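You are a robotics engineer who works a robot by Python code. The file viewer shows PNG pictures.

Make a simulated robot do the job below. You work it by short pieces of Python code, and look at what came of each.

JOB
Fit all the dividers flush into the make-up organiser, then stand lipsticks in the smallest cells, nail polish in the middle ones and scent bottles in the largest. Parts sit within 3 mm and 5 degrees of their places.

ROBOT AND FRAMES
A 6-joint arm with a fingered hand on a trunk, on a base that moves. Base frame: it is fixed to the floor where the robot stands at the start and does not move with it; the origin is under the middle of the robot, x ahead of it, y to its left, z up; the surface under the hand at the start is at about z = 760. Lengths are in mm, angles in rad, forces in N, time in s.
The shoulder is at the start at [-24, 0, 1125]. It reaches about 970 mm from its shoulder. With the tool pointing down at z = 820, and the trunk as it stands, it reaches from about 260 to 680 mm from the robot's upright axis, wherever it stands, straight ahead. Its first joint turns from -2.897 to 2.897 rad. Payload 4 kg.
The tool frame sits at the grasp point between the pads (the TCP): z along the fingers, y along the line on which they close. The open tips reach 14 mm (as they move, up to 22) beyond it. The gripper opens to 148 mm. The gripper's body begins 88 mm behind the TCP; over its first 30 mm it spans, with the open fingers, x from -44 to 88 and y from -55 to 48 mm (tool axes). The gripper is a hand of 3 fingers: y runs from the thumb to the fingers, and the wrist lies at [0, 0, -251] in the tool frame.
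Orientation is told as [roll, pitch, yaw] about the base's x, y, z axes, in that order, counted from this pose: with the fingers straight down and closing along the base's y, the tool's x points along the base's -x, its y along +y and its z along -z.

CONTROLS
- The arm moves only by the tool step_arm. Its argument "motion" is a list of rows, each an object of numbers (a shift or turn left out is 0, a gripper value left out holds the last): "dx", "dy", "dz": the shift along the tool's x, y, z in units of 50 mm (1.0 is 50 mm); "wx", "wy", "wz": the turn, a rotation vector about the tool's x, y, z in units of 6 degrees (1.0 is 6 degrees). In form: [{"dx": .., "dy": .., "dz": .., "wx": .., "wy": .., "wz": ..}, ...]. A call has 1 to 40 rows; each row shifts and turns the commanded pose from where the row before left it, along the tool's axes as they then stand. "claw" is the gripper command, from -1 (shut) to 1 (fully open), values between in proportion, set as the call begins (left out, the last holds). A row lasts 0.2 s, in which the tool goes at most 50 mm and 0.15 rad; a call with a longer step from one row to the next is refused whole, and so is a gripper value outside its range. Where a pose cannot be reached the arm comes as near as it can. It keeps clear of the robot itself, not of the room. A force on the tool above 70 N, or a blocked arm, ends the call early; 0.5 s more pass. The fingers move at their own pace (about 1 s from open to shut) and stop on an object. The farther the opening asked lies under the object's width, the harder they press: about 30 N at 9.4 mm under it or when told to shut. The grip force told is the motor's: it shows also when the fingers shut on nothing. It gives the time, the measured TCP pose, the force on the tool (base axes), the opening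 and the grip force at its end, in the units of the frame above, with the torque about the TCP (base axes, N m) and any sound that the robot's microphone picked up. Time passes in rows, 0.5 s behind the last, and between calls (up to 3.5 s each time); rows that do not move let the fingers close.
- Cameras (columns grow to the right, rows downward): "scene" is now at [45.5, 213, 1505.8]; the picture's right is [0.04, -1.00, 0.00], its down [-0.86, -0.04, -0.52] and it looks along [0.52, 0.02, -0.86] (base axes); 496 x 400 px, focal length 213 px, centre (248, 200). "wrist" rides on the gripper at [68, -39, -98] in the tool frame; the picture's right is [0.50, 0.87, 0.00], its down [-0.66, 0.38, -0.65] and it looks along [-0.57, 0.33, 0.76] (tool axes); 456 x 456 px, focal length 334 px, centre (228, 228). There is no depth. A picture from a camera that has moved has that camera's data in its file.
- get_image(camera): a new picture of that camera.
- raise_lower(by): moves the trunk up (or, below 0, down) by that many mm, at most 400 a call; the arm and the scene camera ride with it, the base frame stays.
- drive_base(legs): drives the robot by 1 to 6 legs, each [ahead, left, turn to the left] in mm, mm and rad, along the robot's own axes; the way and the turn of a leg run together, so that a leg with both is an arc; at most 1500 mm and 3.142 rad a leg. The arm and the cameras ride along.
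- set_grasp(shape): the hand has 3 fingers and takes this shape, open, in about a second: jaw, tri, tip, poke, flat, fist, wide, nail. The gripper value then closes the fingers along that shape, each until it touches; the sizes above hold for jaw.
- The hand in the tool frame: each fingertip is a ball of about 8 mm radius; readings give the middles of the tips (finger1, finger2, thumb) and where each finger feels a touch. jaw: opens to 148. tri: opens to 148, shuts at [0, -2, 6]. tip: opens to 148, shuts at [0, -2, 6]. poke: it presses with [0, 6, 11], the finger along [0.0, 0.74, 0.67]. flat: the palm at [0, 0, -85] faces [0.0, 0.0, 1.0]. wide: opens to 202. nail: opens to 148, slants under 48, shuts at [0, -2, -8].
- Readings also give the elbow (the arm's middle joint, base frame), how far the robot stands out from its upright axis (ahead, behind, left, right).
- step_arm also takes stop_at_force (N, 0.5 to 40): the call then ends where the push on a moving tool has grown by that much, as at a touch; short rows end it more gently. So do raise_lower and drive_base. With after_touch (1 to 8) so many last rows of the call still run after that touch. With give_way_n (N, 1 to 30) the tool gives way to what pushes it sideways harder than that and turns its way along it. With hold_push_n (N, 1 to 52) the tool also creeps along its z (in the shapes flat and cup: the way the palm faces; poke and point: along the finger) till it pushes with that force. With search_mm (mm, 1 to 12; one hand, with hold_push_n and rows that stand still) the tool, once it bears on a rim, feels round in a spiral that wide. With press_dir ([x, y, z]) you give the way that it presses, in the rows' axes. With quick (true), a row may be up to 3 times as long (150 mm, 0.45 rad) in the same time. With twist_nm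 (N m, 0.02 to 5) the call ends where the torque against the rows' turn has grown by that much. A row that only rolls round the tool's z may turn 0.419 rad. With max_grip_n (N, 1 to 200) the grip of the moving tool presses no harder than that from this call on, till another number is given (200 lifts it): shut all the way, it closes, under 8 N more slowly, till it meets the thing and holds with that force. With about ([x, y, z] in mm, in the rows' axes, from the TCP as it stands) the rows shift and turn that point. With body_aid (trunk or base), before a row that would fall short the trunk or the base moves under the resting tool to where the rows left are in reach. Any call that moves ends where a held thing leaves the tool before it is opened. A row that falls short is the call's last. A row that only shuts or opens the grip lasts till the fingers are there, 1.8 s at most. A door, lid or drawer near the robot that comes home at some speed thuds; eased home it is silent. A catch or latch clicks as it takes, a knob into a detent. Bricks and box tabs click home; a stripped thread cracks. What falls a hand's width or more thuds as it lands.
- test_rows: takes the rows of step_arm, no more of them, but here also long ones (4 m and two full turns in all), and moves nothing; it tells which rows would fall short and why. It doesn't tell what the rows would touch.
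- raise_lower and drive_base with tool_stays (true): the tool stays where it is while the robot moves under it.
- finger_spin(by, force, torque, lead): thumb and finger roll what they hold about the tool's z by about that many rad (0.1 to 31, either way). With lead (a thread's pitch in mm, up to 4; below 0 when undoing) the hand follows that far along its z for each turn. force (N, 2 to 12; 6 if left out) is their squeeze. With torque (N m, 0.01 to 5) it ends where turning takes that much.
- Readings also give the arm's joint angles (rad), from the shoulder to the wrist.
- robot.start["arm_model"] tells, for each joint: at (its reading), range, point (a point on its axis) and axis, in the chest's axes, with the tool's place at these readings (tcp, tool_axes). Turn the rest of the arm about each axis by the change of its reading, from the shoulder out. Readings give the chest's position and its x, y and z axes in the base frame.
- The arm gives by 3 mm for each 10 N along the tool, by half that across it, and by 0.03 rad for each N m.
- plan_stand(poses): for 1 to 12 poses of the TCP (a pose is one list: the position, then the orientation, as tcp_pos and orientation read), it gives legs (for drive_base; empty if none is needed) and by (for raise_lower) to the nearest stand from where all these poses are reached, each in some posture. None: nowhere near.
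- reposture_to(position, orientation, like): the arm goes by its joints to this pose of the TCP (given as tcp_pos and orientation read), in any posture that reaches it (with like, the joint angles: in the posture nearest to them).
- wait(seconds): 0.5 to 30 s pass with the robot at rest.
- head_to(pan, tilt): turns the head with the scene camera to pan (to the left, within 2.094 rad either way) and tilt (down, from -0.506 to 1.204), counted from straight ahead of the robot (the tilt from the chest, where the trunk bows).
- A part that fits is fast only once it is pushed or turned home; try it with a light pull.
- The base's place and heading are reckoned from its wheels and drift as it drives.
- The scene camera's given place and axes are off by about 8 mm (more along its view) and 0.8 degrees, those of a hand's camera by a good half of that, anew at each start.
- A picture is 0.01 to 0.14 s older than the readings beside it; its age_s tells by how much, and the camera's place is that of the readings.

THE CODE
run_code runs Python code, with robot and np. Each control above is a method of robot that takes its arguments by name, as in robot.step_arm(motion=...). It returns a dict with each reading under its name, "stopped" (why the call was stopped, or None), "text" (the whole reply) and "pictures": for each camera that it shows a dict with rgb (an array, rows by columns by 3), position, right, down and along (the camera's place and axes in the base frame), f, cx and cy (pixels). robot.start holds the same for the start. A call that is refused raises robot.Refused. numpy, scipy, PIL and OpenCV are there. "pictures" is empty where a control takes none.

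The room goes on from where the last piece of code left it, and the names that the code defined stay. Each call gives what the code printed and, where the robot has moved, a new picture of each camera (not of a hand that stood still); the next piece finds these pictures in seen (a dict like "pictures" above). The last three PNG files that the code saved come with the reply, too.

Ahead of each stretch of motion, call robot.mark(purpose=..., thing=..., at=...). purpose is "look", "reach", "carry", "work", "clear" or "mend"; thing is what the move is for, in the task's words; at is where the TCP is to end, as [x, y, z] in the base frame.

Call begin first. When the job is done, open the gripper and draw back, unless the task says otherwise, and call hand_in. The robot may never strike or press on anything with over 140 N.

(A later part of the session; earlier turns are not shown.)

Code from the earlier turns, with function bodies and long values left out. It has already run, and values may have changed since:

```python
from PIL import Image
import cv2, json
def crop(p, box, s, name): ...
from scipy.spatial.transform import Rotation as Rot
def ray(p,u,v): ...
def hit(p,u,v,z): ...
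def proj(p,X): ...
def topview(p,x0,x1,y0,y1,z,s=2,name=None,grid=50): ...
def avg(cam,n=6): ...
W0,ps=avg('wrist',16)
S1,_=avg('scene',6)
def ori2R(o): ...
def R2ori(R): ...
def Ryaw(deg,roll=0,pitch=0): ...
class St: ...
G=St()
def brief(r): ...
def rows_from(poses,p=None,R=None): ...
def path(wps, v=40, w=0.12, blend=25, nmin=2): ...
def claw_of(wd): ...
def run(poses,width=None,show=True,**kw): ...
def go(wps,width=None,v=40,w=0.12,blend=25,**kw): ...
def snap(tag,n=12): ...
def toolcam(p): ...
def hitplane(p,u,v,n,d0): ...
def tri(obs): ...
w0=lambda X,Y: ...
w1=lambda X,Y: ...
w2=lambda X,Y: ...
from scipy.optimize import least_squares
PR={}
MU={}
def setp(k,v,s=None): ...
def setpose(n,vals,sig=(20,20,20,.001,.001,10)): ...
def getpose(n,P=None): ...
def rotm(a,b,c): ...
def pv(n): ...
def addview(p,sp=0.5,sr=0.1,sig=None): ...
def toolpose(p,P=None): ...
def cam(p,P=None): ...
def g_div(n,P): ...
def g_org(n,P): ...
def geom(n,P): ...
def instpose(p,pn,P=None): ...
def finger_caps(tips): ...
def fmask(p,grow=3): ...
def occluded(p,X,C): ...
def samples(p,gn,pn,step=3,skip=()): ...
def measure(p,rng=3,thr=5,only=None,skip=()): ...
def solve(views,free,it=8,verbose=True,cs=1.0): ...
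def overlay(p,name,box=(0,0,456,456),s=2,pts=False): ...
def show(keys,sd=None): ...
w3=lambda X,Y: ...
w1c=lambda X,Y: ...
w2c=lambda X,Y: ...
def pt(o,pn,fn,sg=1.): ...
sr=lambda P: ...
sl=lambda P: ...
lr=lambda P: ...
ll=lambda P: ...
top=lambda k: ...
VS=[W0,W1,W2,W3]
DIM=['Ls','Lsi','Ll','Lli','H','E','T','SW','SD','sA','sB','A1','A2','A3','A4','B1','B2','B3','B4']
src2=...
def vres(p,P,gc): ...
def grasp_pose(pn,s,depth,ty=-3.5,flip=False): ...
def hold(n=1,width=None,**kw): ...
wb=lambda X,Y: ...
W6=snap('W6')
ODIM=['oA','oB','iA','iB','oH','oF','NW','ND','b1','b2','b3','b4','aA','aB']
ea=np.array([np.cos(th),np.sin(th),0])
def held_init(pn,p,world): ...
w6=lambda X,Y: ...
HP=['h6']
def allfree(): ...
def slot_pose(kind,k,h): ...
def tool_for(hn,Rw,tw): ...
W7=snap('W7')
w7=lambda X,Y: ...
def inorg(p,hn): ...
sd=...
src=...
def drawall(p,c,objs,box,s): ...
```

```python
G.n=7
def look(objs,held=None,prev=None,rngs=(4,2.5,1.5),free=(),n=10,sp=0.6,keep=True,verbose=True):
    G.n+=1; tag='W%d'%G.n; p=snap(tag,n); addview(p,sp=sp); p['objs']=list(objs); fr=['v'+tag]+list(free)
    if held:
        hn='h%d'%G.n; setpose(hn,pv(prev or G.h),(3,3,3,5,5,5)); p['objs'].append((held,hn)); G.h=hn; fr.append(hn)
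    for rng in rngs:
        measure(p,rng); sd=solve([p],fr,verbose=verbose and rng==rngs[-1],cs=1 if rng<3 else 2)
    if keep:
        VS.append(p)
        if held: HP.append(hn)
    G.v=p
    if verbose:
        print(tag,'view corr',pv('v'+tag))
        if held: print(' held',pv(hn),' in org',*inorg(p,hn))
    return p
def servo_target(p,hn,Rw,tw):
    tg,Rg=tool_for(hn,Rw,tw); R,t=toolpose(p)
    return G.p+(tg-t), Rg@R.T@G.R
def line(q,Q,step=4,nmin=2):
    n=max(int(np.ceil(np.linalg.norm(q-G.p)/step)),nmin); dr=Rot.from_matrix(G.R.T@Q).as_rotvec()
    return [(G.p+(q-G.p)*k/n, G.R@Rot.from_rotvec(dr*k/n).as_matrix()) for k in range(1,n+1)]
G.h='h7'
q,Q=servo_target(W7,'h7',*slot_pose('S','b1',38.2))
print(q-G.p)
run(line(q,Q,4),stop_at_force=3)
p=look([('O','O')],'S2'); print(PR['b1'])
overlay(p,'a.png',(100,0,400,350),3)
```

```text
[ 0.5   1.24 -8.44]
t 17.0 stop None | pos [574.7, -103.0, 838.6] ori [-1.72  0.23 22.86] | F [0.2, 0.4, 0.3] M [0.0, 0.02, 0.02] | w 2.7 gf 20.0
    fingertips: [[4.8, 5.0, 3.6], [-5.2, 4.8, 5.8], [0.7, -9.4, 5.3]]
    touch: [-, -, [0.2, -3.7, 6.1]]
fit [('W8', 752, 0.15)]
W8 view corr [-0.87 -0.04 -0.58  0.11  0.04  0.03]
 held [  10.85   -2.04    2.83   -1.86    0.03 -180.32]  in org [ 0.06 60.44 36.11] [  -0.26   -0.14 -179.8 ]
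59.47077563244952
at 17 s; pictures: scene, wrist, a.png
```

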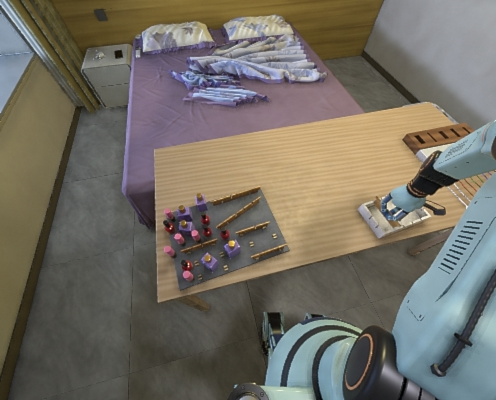

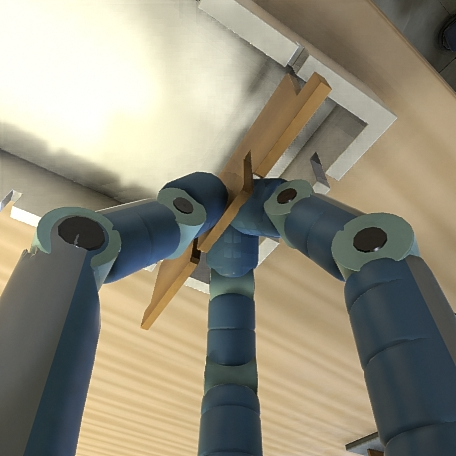

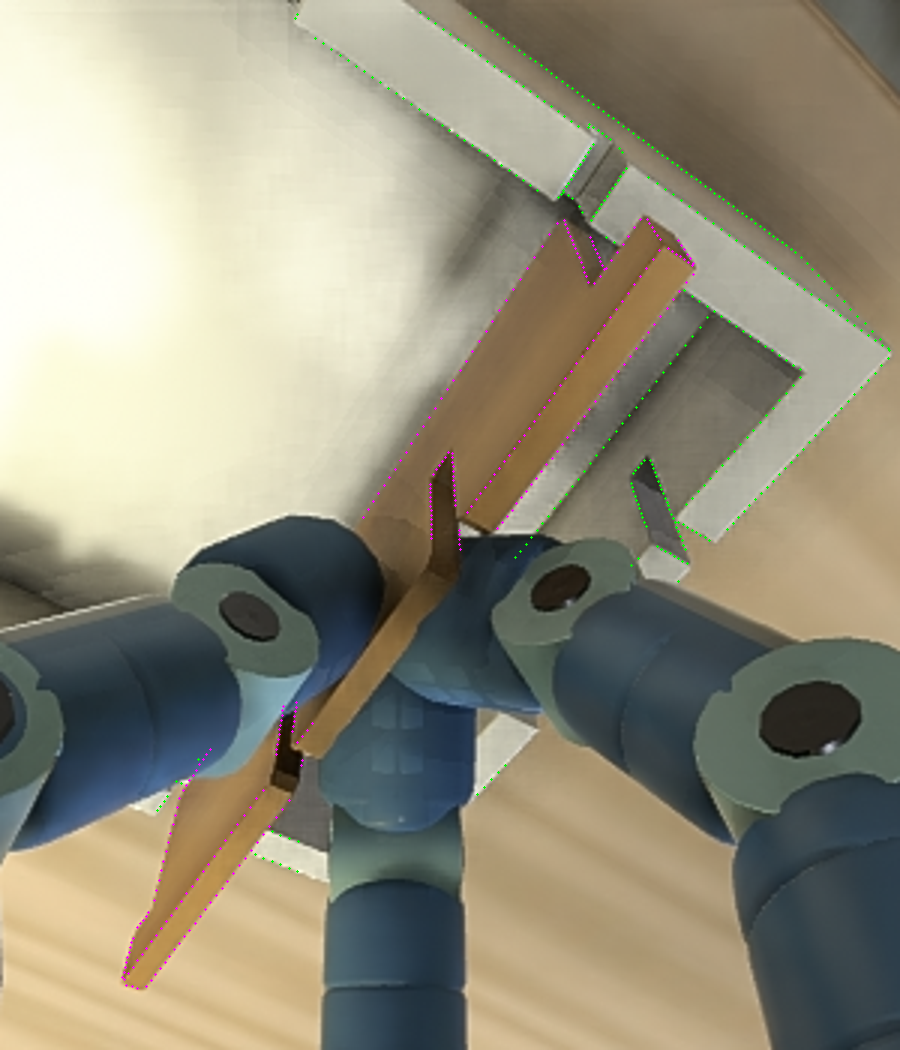

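```python
q,Q=servo_target(p,G.h,*slot_pose('S','b1',13.0))
print(q-G.p)
run(line(q,Q,4),stop_at_force=3)
p=look([('O','O')],'S2'); print(PR['b1'],G.p,toolpose(p)[1]-G.p)
overlay(p,'a.png',(100,0,400,350),3)
```

```text
[  0.31  -0.89 -23.14]
t 18.6 stop None | pos [573.7, -104.2, 816.1] ori [-2.12  0.34 22.8 ] | F [2.3, 0.9, 0.9] M [-0.07, -0.02, 0.01] | w 2.7 gf 19.8
    fingertips: [[4.8, 5.0, 3.6], [-5.2, 4.8, 5.8], [0.7, -9.4, 5.3]]
    touch: [-, -, [-0.4, -4.8, 5.8]]
fit [('W9', 770, 0.15)]
W9 view corr [-0.29 -0.21 -0.02  0.06 -0.    0.01]
 held [  11.01   -2.      2.84   -1.63    0.41 -180.44]  in org [-0.56 59.72 14.5 ] [   0.4     0.11 -179.9 ]
59.47077563244952 [ 574.23 -102.62  815.92] [-0.43 -1.58  0.07]
at 19 s; pictures: scene, wrist, a.png
```

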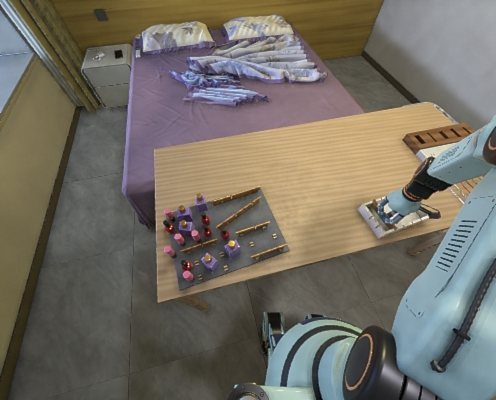

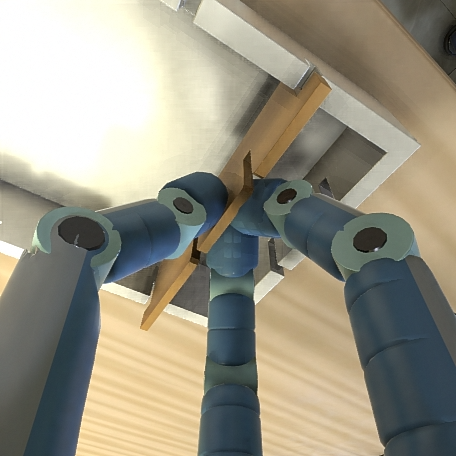

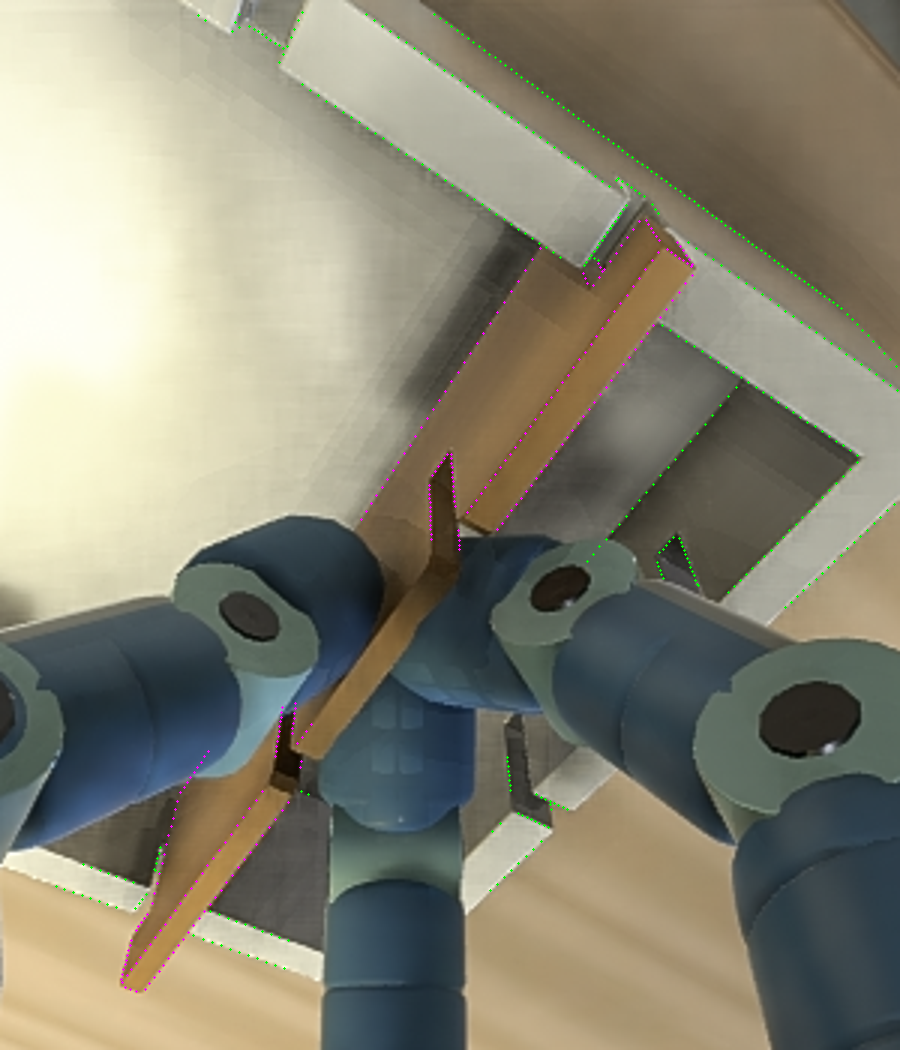

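```python
q,Q=servo_target(p,G.h,*slot_pose('S','b1',-2.0)); q=q+ea*0.5
print(q-G.p)
run(line(q,G.R,3),stop_at_force=6)
p=look([('O','O')],'S2'); print(PR['b1'],G.p,toolpose(p)[1]-G.p)
overlay(p,'a.png',(100,0,400,350),3)
```

```text
[  1.06   0.2  -16.47]
t 20.6 stop stopped in row 6: the force on the tool changed by as much as was asked; the commanded pose now lies on the row's line, as far along as the tool got | pos [574.9, -104.4, 801.2] ori [-2.12  0.34 22.8 ] | F [-0.7, -1.2, 1.6] M [-0.02, 0.0, 0.01] | w 2.3 gf 20.4
    fingertips: [[4.8, 5.0, 3.6], [-5.2, 4.8, 5.8], [0.7, -9.4, 5.3]]
    touch: [-, -, [-0.3, -4.3, 6.0]]
    stopped in row 6: the force on the tool changed by as much as was asked; the commanded pose now lies on the row's line, as far along as the tool got
fit [('W10', 803, 0.15)]
W10 view corr [ 0.05  0.5  -0.15  0.05 -0.01 -0.01]
 held [  10.7    -2.08    3.12   -1.53    0.18 -180.39]  in org [ 0.48 59.84  0.04] [   0.52   -0.16 -179.91]
59.47077563244952 [ 574.9 -104.4  801.2] [0.07 0.89 0.05]
at 21 s; pictures: scene, wrist, a.png
```

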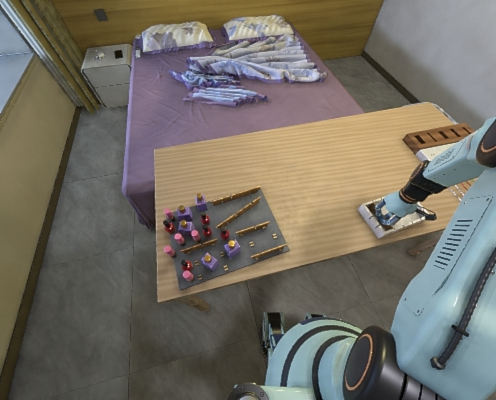

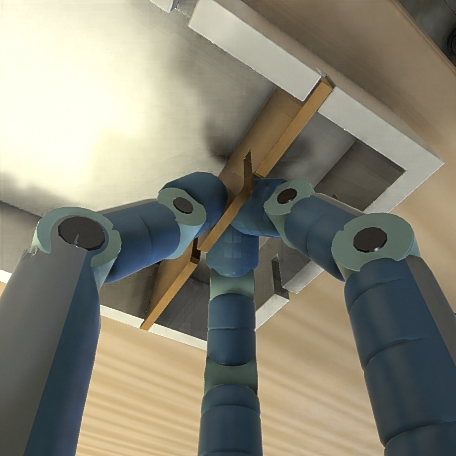

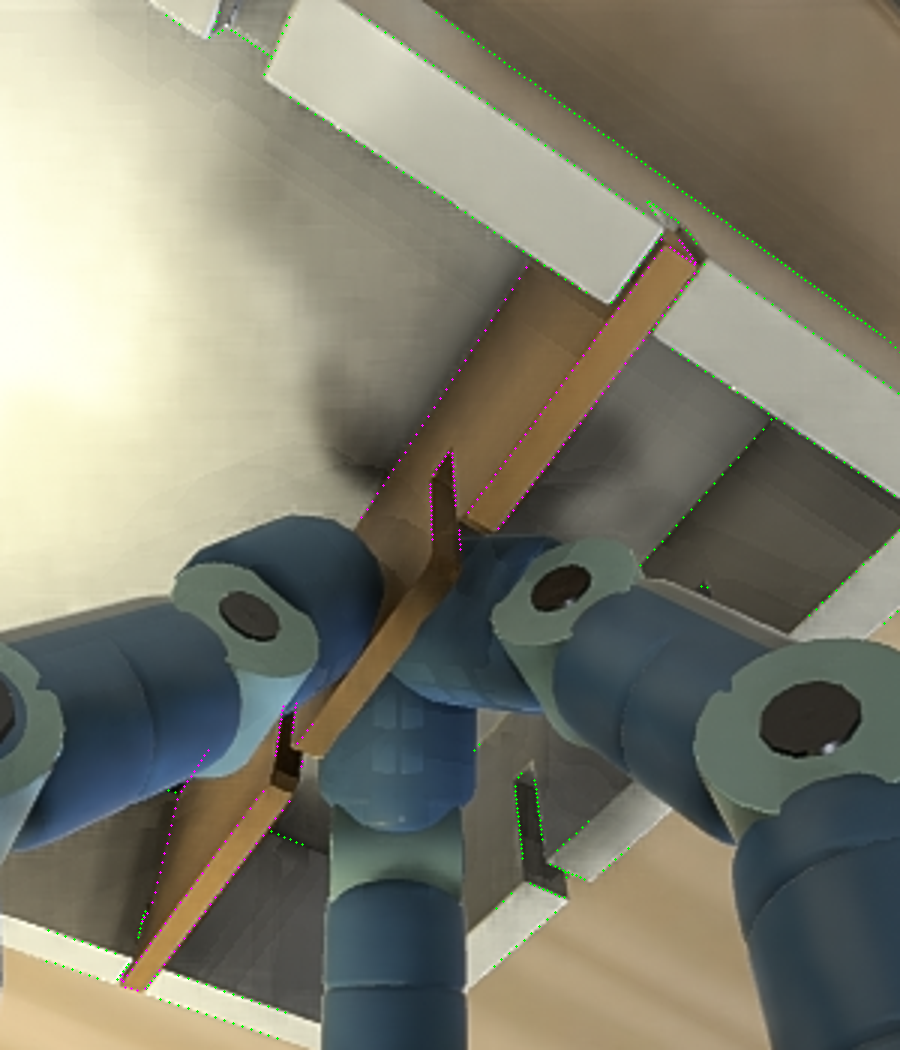

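```python
def place_inst(n,kind,k,flip=False):
    if kind=='S': v=[0,PR[k],0,0,0,180]
    else: v=[PR[k],0,0,0,0,-90 if flip else 90]
    setpose('i'+n,v,(0.5,0.5,0.5,0.7,0.3,0.3))
place_inst('S2','S','b1')
def leave(wps,width,still=2,**kw):
    k2={k:kw.pop(k) for k in ('v','w','blend') if k in kw}
    return run([(G.p.copy(),G.R.copy())]*still+path(wps,**k2),width,**kw)
robot.mark(purpose='clear',thing='first divider',at=[575,-104,850])
p0=G.p.copy()
leave([(p0+[0,0,45],G.R)],40,still=1)
p=look([('O','O'),('S2','iS2')],free=['iS2']); print(pv('iS2'))
robot.mark(purpose='reach',thing='long divider (three slots on top)',at=[575,440,803])
go([([560,20,900],Ryaw(18)),([545,340,925],Ryaw(-15))],v=45)
MATO=lambda ns:[(n,'m'+n) for n in ns]
p=look(MATO(['S1','S3','A','B']))
overlay(p,'a.png'); overlay(G.views['W11'],'b.png')
```

```text
t 22.6 stop None | pos [575.4, -101.7, 847.4] ori [-2.23  0.29 22.75] | F [-0.2, -0.2, -1.1] M [-0.01, 0.0, 0.02] | w 40.2 gf 0.2
    fingertips: [[24.7, 14.0, 5.9], [-25.2, 14.4, 5.7], [0.1, -28.3, 6.2]]
fit [('W11', 745, 0.13)]
W11 view corr [ 0.18  0.01 -0.34  0.07 -0.    0.02]
[  0.51  59.37  -0.2    0.11   0.04 180.03]
t 25.7 stop None | pos [544.4, 340.9, 924.3] ori [  0.    -0.06 -14.55] | F [0.5, 0.1, 0.2] M [-0.01, 0.0, 0.0] | w 40.2 gf 0.1
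    fingertips: [[24.7, 14.0, 5.9], [-25.2, 14.4, 5.7], [0.1, -28.3, 6.2]]
fit [('W12', 551, 0.15)]
W12 view corr [-0.29 -0.46 -0.07 -0.02 -0.01  0.06]
at 26 s; pictures: scene, wrist, a.png, b.png
```

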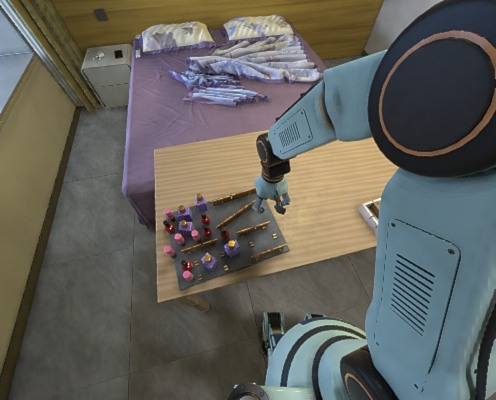

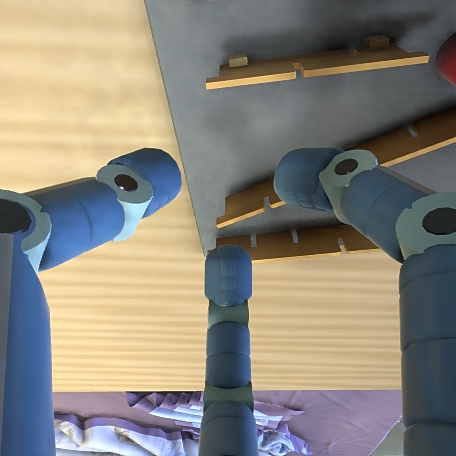

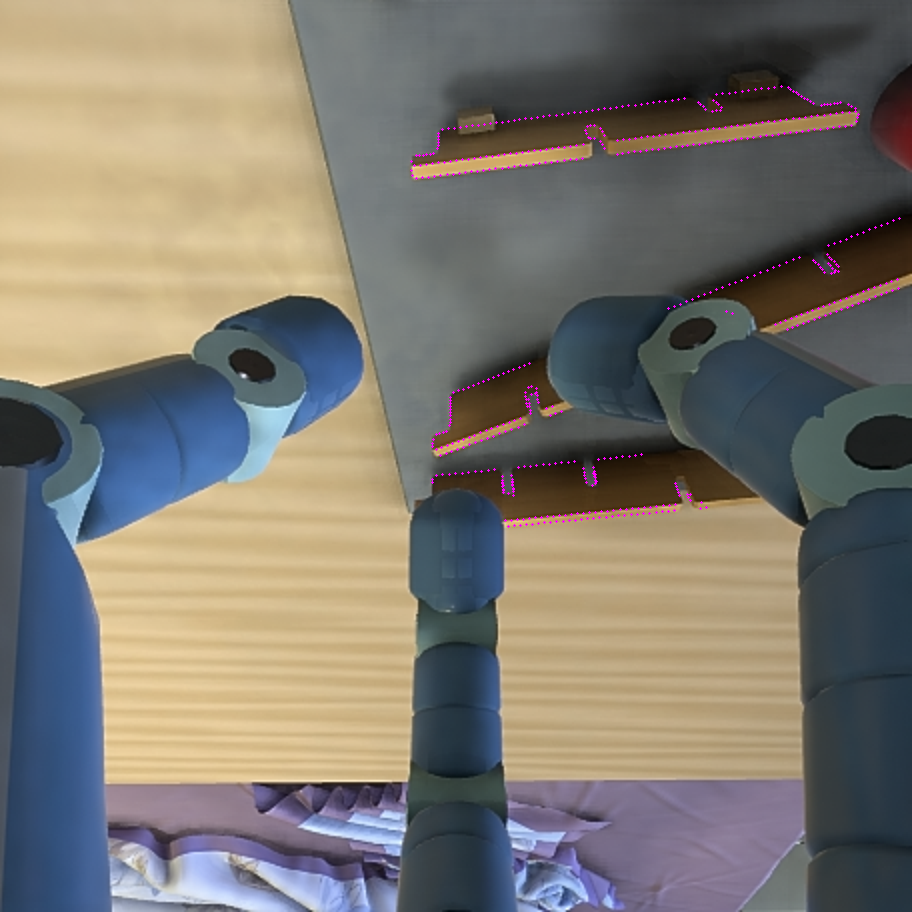

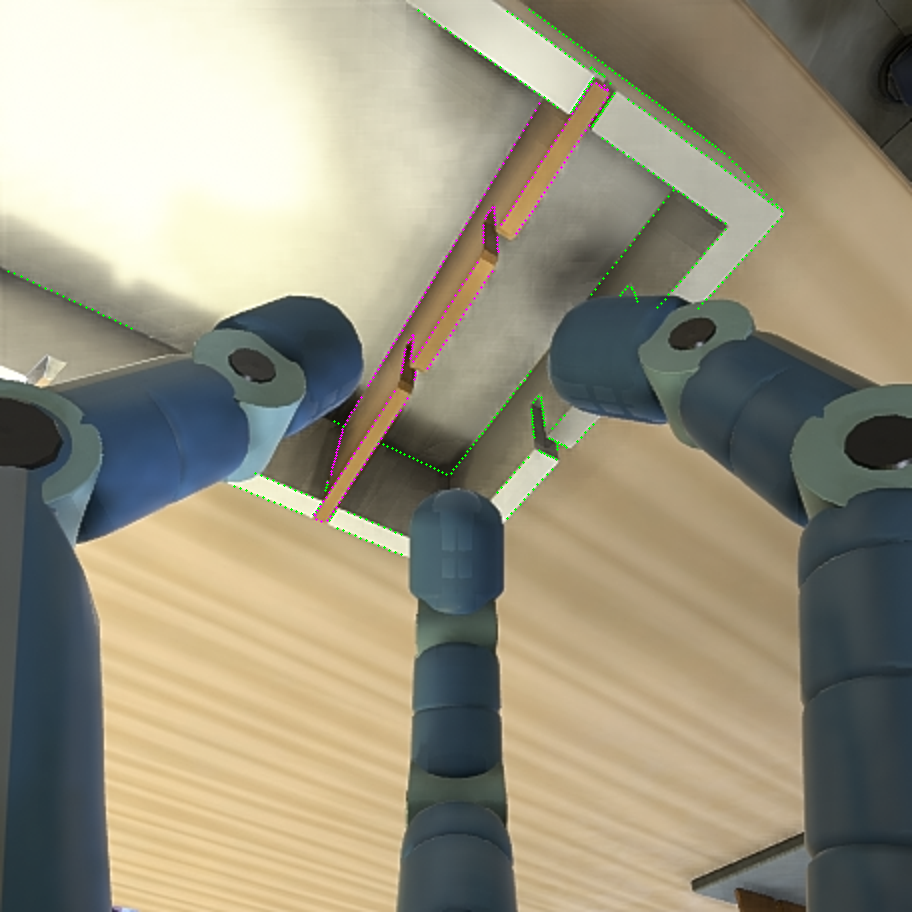

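```python
HP+= ['iS2']
sd=solve(VS,allfree(),it=3); print(pv('cam'),pv('O'),pv('mA'))
tg,Rg=grasp_pose('mA',0,8.5,ty=-2.8)
robot.mark(purpose='reach',thing='long divider (three slots on top)',at=tg.tolist())
go([(tg+[0,0,50],Rg),(tg,Rg)],v=35,blend=15)
p=look(MATO(['S1','S3','A','B']))
def intool(p,pn):
    R,t=toolpose(p); Ro,to=getpose(pn); return R.T@(to-t), np.rad2deg(np.arctan2((R.T@Ro[:,0])[1],(R.T@Ro[:,0])[0]))
print(intool(p,'mA'))
overlay(p,'a.png')
```

```text
fit [('W0', 1029, 0.17), ('W1', 553, 0.16), ('W2', 577, 0.14), ('W3', 838, 0.08), ('W4', 734, 0.12), ('W6', 631, 0.14), ('W7', 746, 0.12), ('W8', 752, 0.12), ('W9', 770, 0.11), ('W10', 803, 0.12), ('W11', 745, 0.12), ('W12', 551, 0.13)]
[-0.89  0.25  3.92  0.16  0.16  0.03] [ 608.09 -156.84  804.42    0.      0.     22.33] [577.35 438.81 804.82  -0.38   0.   131.06]
t 27.9 stop None | pos [576.2, 440.5, 802.0] ori [  0.06  -0.23 -48.7 ] | F [-0.3, -0.5, -0.6] M [0.01, 0.02, -0.02] | w 40.2 gf 0.0
    fingertips: [[24.7, 14.0, 5.9], [-25.2, 14.4, 5.7], [0.1, -28.3, 6.2]]
fit [('W13', 879, 0.09)]
W13 view corr [ 0.92  0.19 -0.06  0.   -0.01  0.03]
(array([-1.55, -0.44, -3.61]), np.float64(0.25129147196003204))
at 28 s; pictures: scene, wrist, a.png
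```

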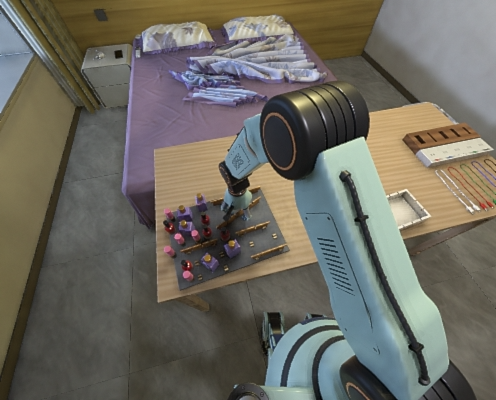

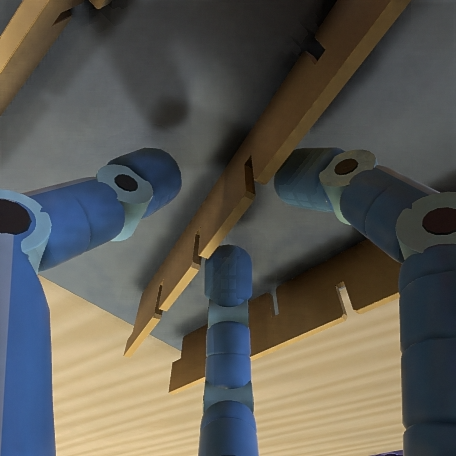

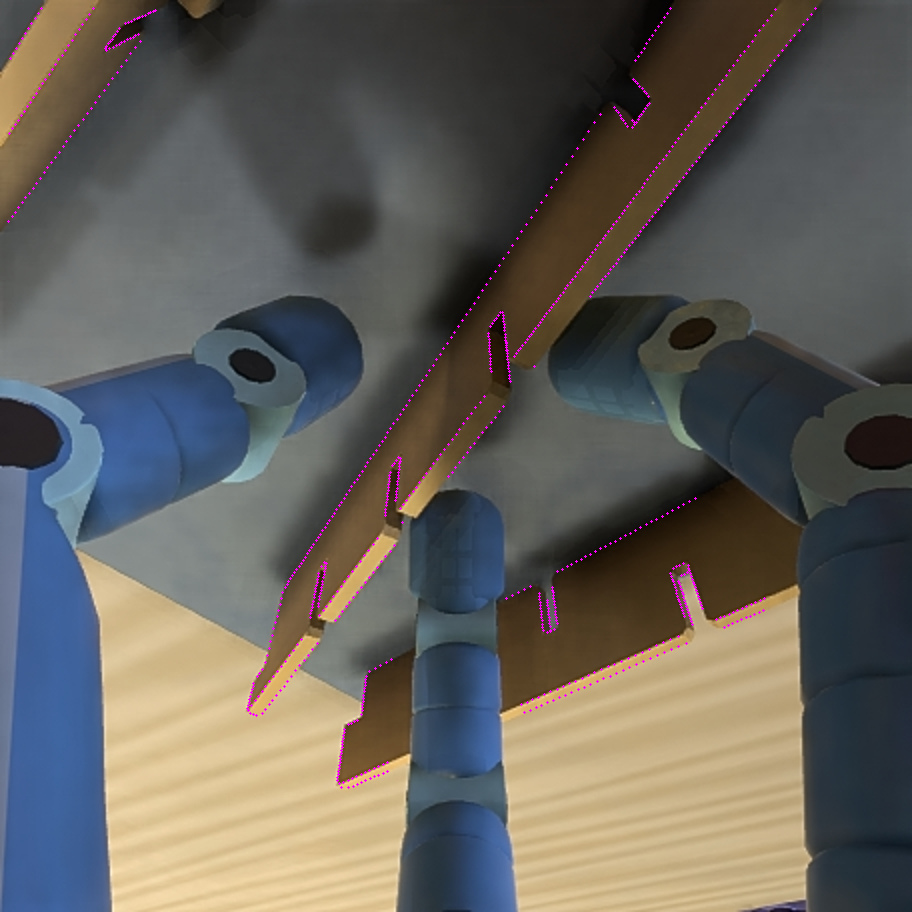

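```python
def recentre(p,pn,s,depth,ty=-2.6,flip=False):
    tg,Rg=grasp_pose(pn,s,depth,ty,flip); R,t=toolpose(p)
    return G.p+(tg-t), Rg@R.T@G.R
q,Q=recentre(p,'mA',0,9)
run(line(q,Q,nmin=1),width=24)
hold(1,0,max_grip_n=20)
held_init('hA0',p,'mA'); PR['hA0.y']=MU['hA0.y']=-2.3; PR['hA0.x']=MU['hA0.x']=0; G.h='hA0'
robot.mark(purpose='carry',thing='long divider (three slots on top)',at=[580,-168,802])
p0=G.p.copy()
go([(p0+[0,0,70],G.R),(p0+[15,-120,95],Ryaw(-52)),([560,-40,900],Ryaw(-62))],blend=20,v=42)
p=look([('O','O'),('S2','iS2')],'A',rngs=(6,4,2.5,1.5))
overlay(p,'a.png')
```

```text
t 28.7 stop None | pos [577.8, 440.5, 803.6] ori [  0.     0.06 -49.05] | F [-0.2, 0.7, -0.5] M [0.01, 0.04, 0.01] | w 28.0 gf 2.8
    fingertips: [[18.7, 10.5, 6.3], [-18.3, 11.4, 5.9], [0.0, -22.9, 5.9]]
t 30.0 stop None | pos [577.7, 440.5, 803.7] ori [  0.     0.06 -49.05] | F [-0.5, 0.8, 0.7] M [0.03, -0.01, 0.02] | w 3.1 gf 19.0
    mean force: [0.25, 0.04, 0.05]
    fingertips: [[8.5, 4.8, 6.5], [-6.3, 4.5, 7.1], [-0.7, -11.7, 5.6]]
    touch: [[6.8, 0.4, 5.1], [-4.9, -0.6, 7.3], [0.0, -6.0, 6.0]]
t 34.1 stop None | pos [558.5, -40.8, 901.1] ori [  0.17  -0.11 -61.54] | F [0.8, 0.5, -0.2] M [-0.01, -0.03, -0.03] | w 2.3 gf 19.9
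    fingertips: [[6.4, 4.0, 4.9], [-4.5, 4.5, 5.2], [0.3, -9.9, 5.5]]
    touch: [-, -, [0.1, -4.9, 6.3]]
fit [('W14', 978, 0.12)]
W14 view corr [ 0.69  0.18 -0.32  0.18  0.16  0.03]
 held [  0.24  -2.97   3.27  -2.84   0.75 180.48]  in org [ -4.99 126.01  99.1 ] [-2.88  0.68 96.65]
at 34 s; pictures: scene, wrist, a.png
```

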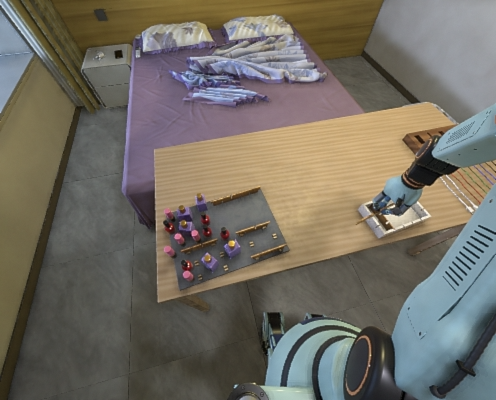

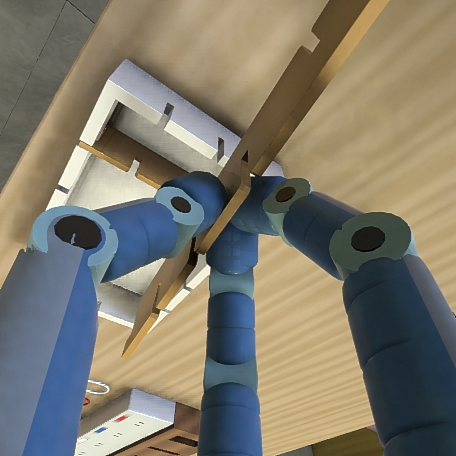

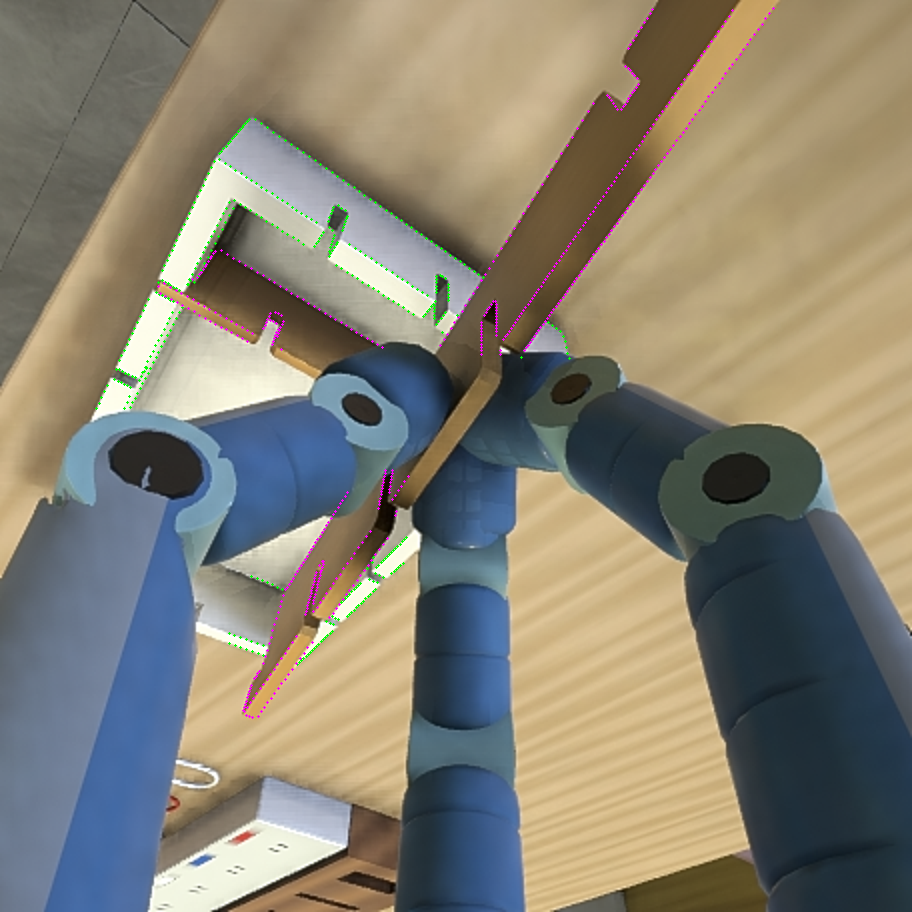

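```python
for i in range(2):
    sd=solve(VS,allfree(),it=3,verbose=False); measure(p,1.5); measure(W6,1.5)
show(DIM+ODIM,sd); print(pv('cam'),pv('O'),pv(G.h))
tg,Rg=tool_for(G.h,*slot_pose('L','aA',42))
R,t=toolpose(p); print(tg,t-G.p)
go([(tg+[0,0,22],Rg),(tg,Rg)],v=30,blend=12)
p=look([('O','O'),('S2','iS2')],'A'); print(PR['aA'],toolpose(p)[1]-G.p)
overlay(p,'a.png')
```

```text
{'Ls': (131.79, 0.2), 'Lsi': (115.77, 0.17), 'Ll': (210.26, 0.49), 'Lli': (194.44, 0.45), 'H': (35.75, 0.11), 'E': (9.21, 0.56), 'T': (3.83, 0.01), 'SW': (4.79, 0.04), 'SD': (18.25, 0.09), 'sA': (30.48, 0.07), 'sB': (-8.55, 0.07), 'A1': (59.68, 0.24), 'A2': (19.84, 0.23), 'A3': (-20.08, 0.24), 'A4': (-59.95, 0.25), 'B1': (59.52, 0.32), 'B2': (19.83, 0.23), 'B3': (-20.17, 0.24), 'B4': (-60.17, 0.29), 'ES1': (9.12, 2.7), 'ES2': (9.6, 0.23), 'ES3': (9.64, 0.22), 'ES4': (9.7, 5.0), 'EA': (9.66, 0.28), 'EB': (19.48, 0.26), 'ES1p': (8.99, 1.43), 'ES2p': (9.97, 0.13), 'ES3p': (9.78, 0.2), 'ES4p': (9.7, 5.0), 'EAp': (19.0, 5.0), 'EBp': (10.02, 5.0), 'oA': (132.81, 0.22), 'oB': (211.93, 0.5), 'iA': (117.34, 0.19), 'iB': (196.18, 0.48), 'oH': (41.64, 0.19), 'oF': (36.19, 0.08), 'NW': (4.86, 0.03), 'ND': (12.0, 3.0), 'b1': (60.04, 0.21), 'b2': (20.06, 0.19), 'b3': (-20.05, 0.2), 'b4': (-59.95, 0.48), 'aA': (-30.51, 0.07), 'aB': (8.48, 0.06), 'NC': 0.0, 'Db1': (10.09, 0.31), 'Db2': (9.84, 0.35), 'Db3': (10.46, 0.18), 'Db4': (10.4, 5.0), 'DaA': (20.33, 0.19), 'DaB': (19.98, 0.32), 'DaAr': (10.4, 5.0), 'DaBr': (10.4, 5.0)}
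[-0.96  0.4   4.    0.19  0.16  0.02] [ 608.16 -157.13  804.4     0.      0.     22.34] [  0.23  -2.9    3.28  -2.84   0.7  180.51]
[ 582.38 -167.46  842.98] [-2.15 -0.39  0.33]
t 36.2 stop None | pos [583.7, -166.0, 842.4] ori [ -2.75   0.52 -67.84] | F [-0.3, -0.4, -0.4] M [0.02, 0.01, -0.02] | w 2.3 gf 19.5
    fingertips: [[6.4, 4.0, 4.9], [-5.2, 3.3, 5.3], [0.3, -9.9, 5.5]]
    touch: [-, -, [-0.1, -6.1, 6.3]]
fit [('W15', 1030, 0.15)]
W15 view corr [-0.63  1.1   0.65  0.    0.04 -0.05]
 held [  0.35  -2.78   3.07  -2.72   0.79 180.44]  in org [-28.94   1.62  41.71] [ 0.01  0.3  90.24]
-30.50688082987743 [ 0.69  2.17 -0.06]
at 36 s; pictures: scene, wrist, a.png
```

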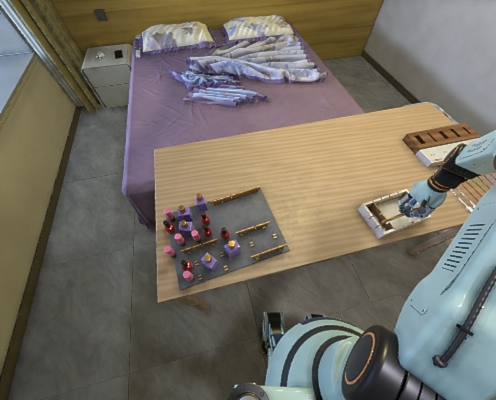

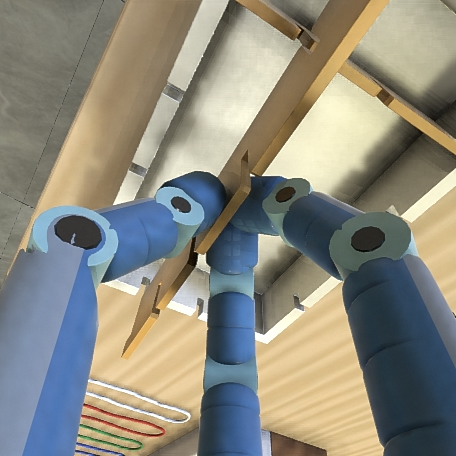

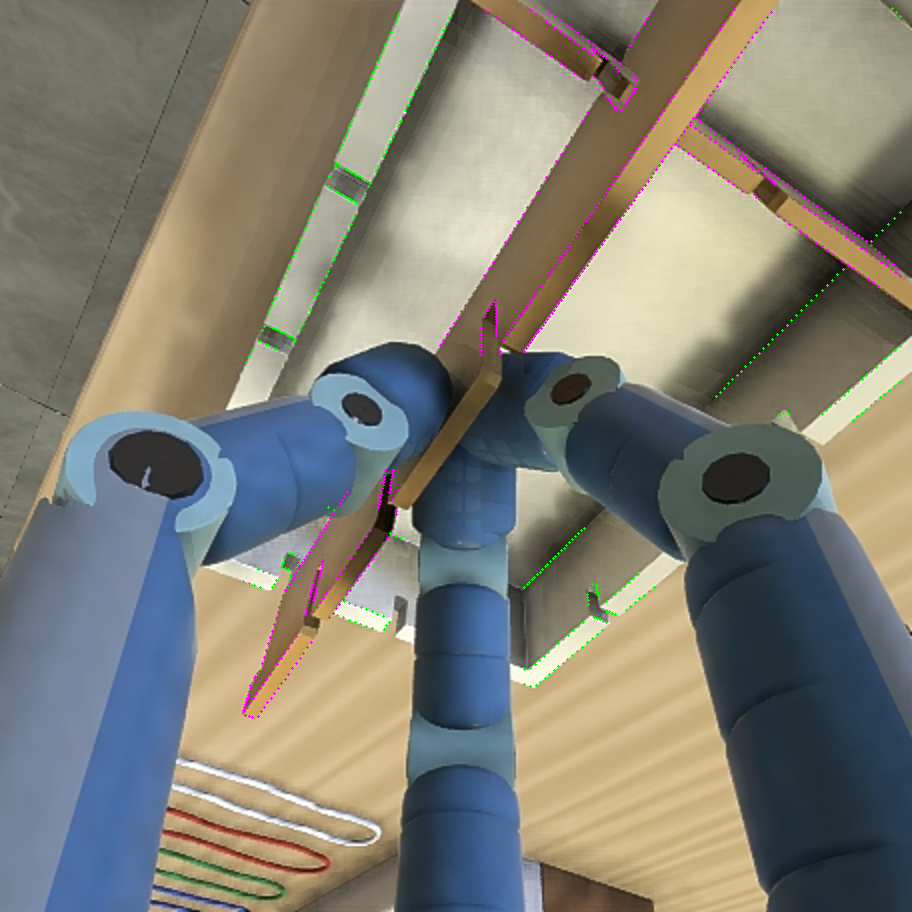

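```python
for k,v in dict(oB=212,iB=196,oA=133,iA=117.2,b1=60,b2=20,b3=-20,b4=-60,aA=-30.5,aB=8.5,sA=30.5,sB=-8.5,A1=60,A2=20,A3=-20,A4=-60,B1=60,B2=20,B3=-20,B4=-60,Ll=210.8,Lli=194.8).items(): setp(k,v,0.1)
for i in range(2):
    sd=solve(VS,allfree(),it=3,verbose=False); measure(p,1.5)
print(pv('cam'),pv('O'),pv(G.h),inorg(p,G.h))
AM=robot.start['arm_model']; JI=[0,1,3,4,5,6]
CH_p=np.mean([l['chest position'] for l in G.log],0); CH_R=np.mean([l['chest axes'] for l in G.log],0).T
print(CH_p,np.std([l['chest position'] for l in G.log],0))
def fk(q):
    R=np.eye(3); t=np.zeros(3)
    for j,a in zip(JI,q):
        Rj=Rot.from_rotvec(np.array(AM['axis'][j])*(a-AM['at'][j])).as_matrix(); pj=np.array(AM['point'][j])
        t=t+R@(pj-Rj@pj); R=R@Rj
    return CH_p+CH_R@(R@np.array(AM['tcp'])+t), CH_R@R@np.array(AM['tool_axes']).T
def ik(pp,RR,q0):
    f=lambda q:np.r_[fk(q)[0]-pp,300*Rot.from_matrix(fk(q)[1]@RR.T).as_rotvec()]
    return least_squares(f,q0).x
qprev=None
for v in VS[2:]:
    l=[l for l in G.log if np.allclose(l['tcp_pos'],v['tcp'])][-1]; qr=np.array(l['joint angles'])[JI]
    R,t=toolpose(v); qa=ik(t,R,qr); qc=ik(*v['cmd'],qr)
    print(v['tag'],'err',t-v['cmd'][0],np.rad2deg(Rot.from_matrix(R@v['cmd'][1].T).as_rotvec()),'dq mrad',(1000*(qa-qc)).round(1),'move',None if qprev is None else (1000*(qc-qprev)).round(0),'read-act',(1000*(qr-qa)).round(0))
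    qprev=qc
```

```text
[-0.74  0.08  3.61  0.19  0.19 -0.01] [ 608.07 -157.42  804.66    0.      0.     22.38] [  0.41  -2.95   3.2   -2.7    0.77 180.48] (array([-28.87,   1.24,  41.47]), array([ 0.01,  0.24, 90.25]))
[ 101.86  172.25 1129.3 ] [0.09 0.05 0.  ]
W2 err [1.58 1.84 0.06] [-0.12  0.04  0.04] dq mrad [-3.9  5.3 -8.3 -2.9  4.7  5.3] move None read-act [ 1. -1.  2.  2. -3. -2.]
W3 err [-1.16  1.74 -0.45] [ 0.05  0.08 -0.01] dq mrad [-4.3  1.4 -0.   2.5 -0.5  2.3] move [-108.  262.  105.  -96. -357.  654.] read-act [ 1. -1.  1.  3. -0. -6.]
W4 err [-0.48 -0.12 -0.28] [ 0.11  0.22 -0.1 ] dq mrad [  1.9   0.8  -0.7  17.9   1.3 -17.5] move [   9.  165.  -17.  -99. -145.   98.] read-act [ 1. -1. -1. -0.  0. -0.]
W6 err [ 0.14 -0.31  0.48] [ 0.06  0.24 -0.3 ] dq mrad [-0.   1.4 -4.8 -3.   7.6  7.9] move [  972.  -201.  -164.   380.   361. -1888.] read-act [-0.  0. -2. -1. -1.  0.]
W7 err [ 0.74 -2.39  0.72] [ 0.07 -0.52  0.15] dq mrad [  6.1  -0.8  -0.2  13.   -5.2 -19.2] move [   63.   269.  -266.   -20.   -21. -1054.] read-act [ 0.  0. -1. -2.  0.  0.]
W8 err [ 0.43 -1.46 -1.41] [ 0.24 -0.33  0.33] dq mrad [  5.    3.9  -1.9  14.5  -4.1 -22.9] move [ -7.  18.  -4. -11. -12.  18.] read-act [-0.  1. -2. -1.  1.  2.]
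W9 err [-0.29 -1.66  0.17] [-0.01 -0.12  0.53] dq mrad [  3.6  -0.   -0.2   3.5  -1.7 -15.7] move [ -2.  48.  -6.   4. -46.   1.] read-act [-1. -1. -1. -3. -1.  3.]
W10 err [0.22 0.81 0.13] [-0.05 -0.1   0.48] dq mrad [-1.4 -1.5  3.   1.  -3.6 -7.8] move [  0.  34. -13.   3. -21.  -4.] read-act [ 1.  0. -2. -2.  0.  2.]
W11 err [0.63 1.92 0.88] [-0.13 -0.25  0.45] dq mrad [-3.5 -4.9  7.   0.9 -7.3 -5. ] move [  6. -94.  18.  -9.  77.   5.] read-act [ 0.  2. -2. -1.  3.  1.]
W12 err [-0.98  0.22 -1.99] [-0.08 -0.09  0.48] dq mrad [-2.2  2.2  4.5 -4.6 -7.4 -2.1] move [-939. -294.  256. -165.   53. 1719.] read-act [ 1. -2.  2. -0. -1.  0.]
W13 err [-3.01 -0.15 -1.28] [-0.19 -0.2   0.25] dq mrad [ -4.7  -1.6  11.2 -12.7  -9.8  12. ] move [-140.  393. -293.  -45.  -89.  775.] read-act [ 1. -1.  3. -1.  0.  2.]
W14 err [-1.96 -0.81  0.31] [ 0.01 -0.04  0.47] dq mrad [  3.7  -3.1   5.5   2.   -2.6 -13.7] move [1001. -280.  185.  235.   89. -963.] read-act [-1.  1.  1. -0. -2.  1.]
W15 err [ 0.94  1.65 -0.18] [-0.11 -0.19  0.31] dq mrad [-3.2 -2.4  5.3  0.4 -7.  -2.5] move [ 163.  300. -388.  -41.  135.  -18.] read-act [-1.  0. -2.  0. -1. -1.]
at 36 s; pictures: none, as the robot has not moved
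```

```python
def step_to(p,kind,k,h,objs,held,force=3,step=4,flip=False,da=0,db=0,rot=True,gain=1.0,pic=True):
    Rw,tw=slot_pose(kind,k,h); Ro,to=getpose('O'); tw=tw+Ro@np.array([da,db,0])
    if flip: Rw=Rw@rotm(0,0,180)
    q,Q=servo_target(p,G.h,Rw,tw); dl=q-G.p; dl[:2]*=gain; q=G.p+dl
    if not rot: Q=G.R
    print('cmd delta (org axes)',Ro.T@dl,'rot',Ro.T@np.rad2deg(Rot.from_matrix(Q@G.R.T).as_rotvec()))
    r=run(line(q,Q,step),stop_at_force=force); print('   F org',Ro.T@np.array(r['contact_force']),'M org',Ro.T@np.array(r['moment']))
    p2=look(objs,held,rngs=(3,2,1.5))
    if pic: overlay(p2,'a.png')
    return p2
IN=[('O','O'),('S2','iS2')]
p=step_to(p,'L','aA',38,IN,'A',step=2)
```

```text
cmd delta (org axes) [-1.64 -1.24 -3.47] rot [ 0.24 -0.01 -0.25]
t 37.1 stop None | pos [583.4, -168.5, 838.9] ori [ -2.41   0.86 -68.35] | F [-0.4, 0.4, -0.5] M [0.0, -0.03, -0.02] | w 2.3 gf 20.2
    fingertips: [[6.4, 4.0, 4.9], [-5.2, 3.3, 5.3], [0.3, -9.9, 5.5]]
    touch: [-, -, [0.3, -4.9, 5.6]]
   F org [-0.22  0.52 -0.5 ] M org [-0.01 -0.03 -0.02]
fit [('W16', 1000, 0.15)]
W16 view corr [-0.61 -0.48  0.41 -0.02  0.06  0.01]
 held [  0.42  -2.95   3.19  -2.7    0.74 180.49]  in org [-31.48  -0.66  38.12] [-0.19 -0.21 89.73]
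at 37 s; pictures: scene, wrist, a.png
```

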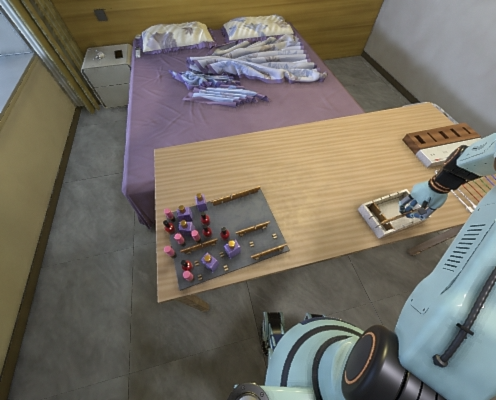

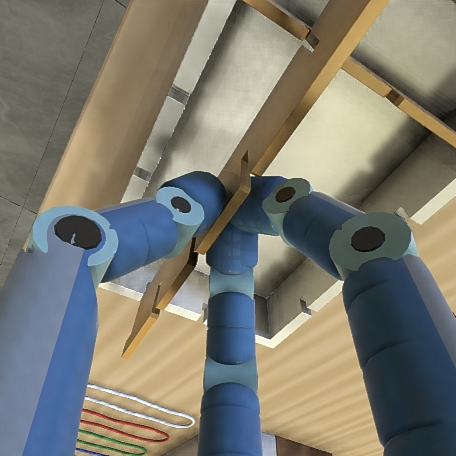

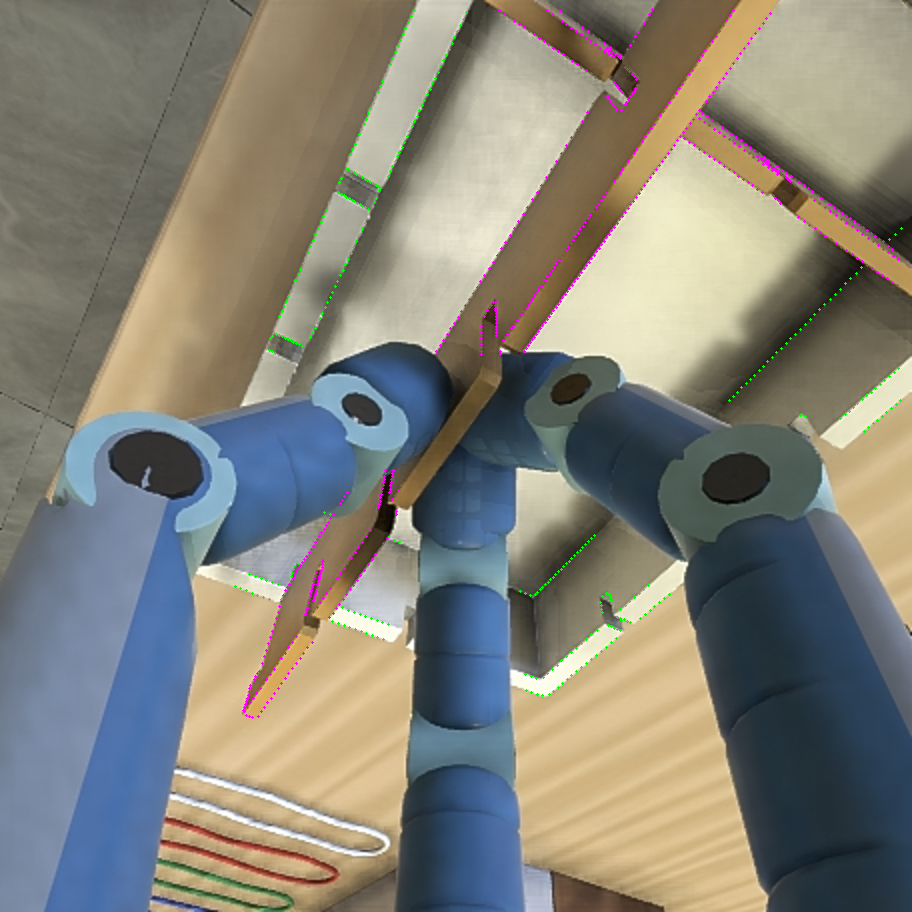

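```python
def step_to(p,kind,k,h,objs,held,force=3,step=4,flip=False,da=0,db=0,gain=0.65,pic=True,pre=0.5):
    Rw,tw=slot_pose(kind,k,h); Ro,to=getpose('O'); tw=tw+Ro@np.array([da,db,0])
    if flip: Rw=Rw@rotm(0,0,180)
    q,Q=servo_target(p,G.h,Rw,tw); dl=q-G.p; dl[:2]*=gain; q=G.p+dl
    Q=Rot.from_rotvec(gain*Rot.from_matrix(Q@G.R.T).as_rotvec()).as_matrix()@G.R
    print('cmd delta (org axes)',Ro.T@dl,'rot',Ro.T@np.rad2deg(Rot.from_matrix(Q@G.R.T).as_rotvec()))
    if pre is not None:
        a=np.array([q[0],q[1],G.p[2]-pre]); n=max(int(np.ceil(abs(a[2]-q[2])/step)),1)
        poses=[(a,Q)]+[(a+(q-a)*k_/n,Q) for k_ in range(1,n+1)]
    else: poses=line(q,Q,step)
    r=run(poses,stop_at_force=force); print('   F org',Ro.T@np.array(r['contact_force']),'M org',Ro.T@np.array(r['moment']))
    p2=look(objs,held,rngs=(3,2,1.5)); print('   err vs chain',Ro.T@(toolpose(p2)[1]-G.p),Ro.T@np.rad2deg(Rot.from_matrix(toolpose(p2)[0]@G.R.T).as_rotvec()))
    if pic: overlay(p2,'a.png')
    return p2
Ro,to=getpose('O'); print('   err vs chain',Ro.T@(toolpose(p)[1]-G.p),Ro.T@np.rad2deg(Rot.from_matrix(toolpose(p)[0]@G.R.T).as_rotvec()))
p=step_to(p,'L','aA',22.5,IN,'A',step=3)
```

```text
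err vs chain [ 0.54  0.51 -0.03] [ 0.   -0.33  0.04]
cmd delta (org axes) [  0.62   0.43 -15.63] rot [-0.13  0.12  0.17]
t 38.8 stop None | pos [583.2, -166.7, 823.7] ori [ -2.86   0.63 -67.9 ] | F [-0.4, -0.5, -0.7] M [0.02, 0.02, 0.0] | w 2.3 gf 20.0
    fingertips: [[5.0, 4.3, 4.9], [-5.2, 3.3, 5.3], [0.3, -9.9, 5.5]]
    touch: [-, -, [-0.7, -5.0, 6.0]]
   F org [-0.56 -0.31 -0.7 ] M org [0.03 0.01 0.  ]
fit [('W17', 1008, 0.14)]
W17 view corr [-1.05 -1.14  0.43  0.09  0.03 -0.  ]
 held [  0.34  -3.01   3.33  -2.68   0.76 180.48]  in org [-31.3    0.04  22.01] [ 0.19  0.03 90.16]
   err vs chain [ 0.12  0.71 -0.68] [-0.07 -0.08  0.29]
at 39 s; pictures: scene, wrist, a.png
```

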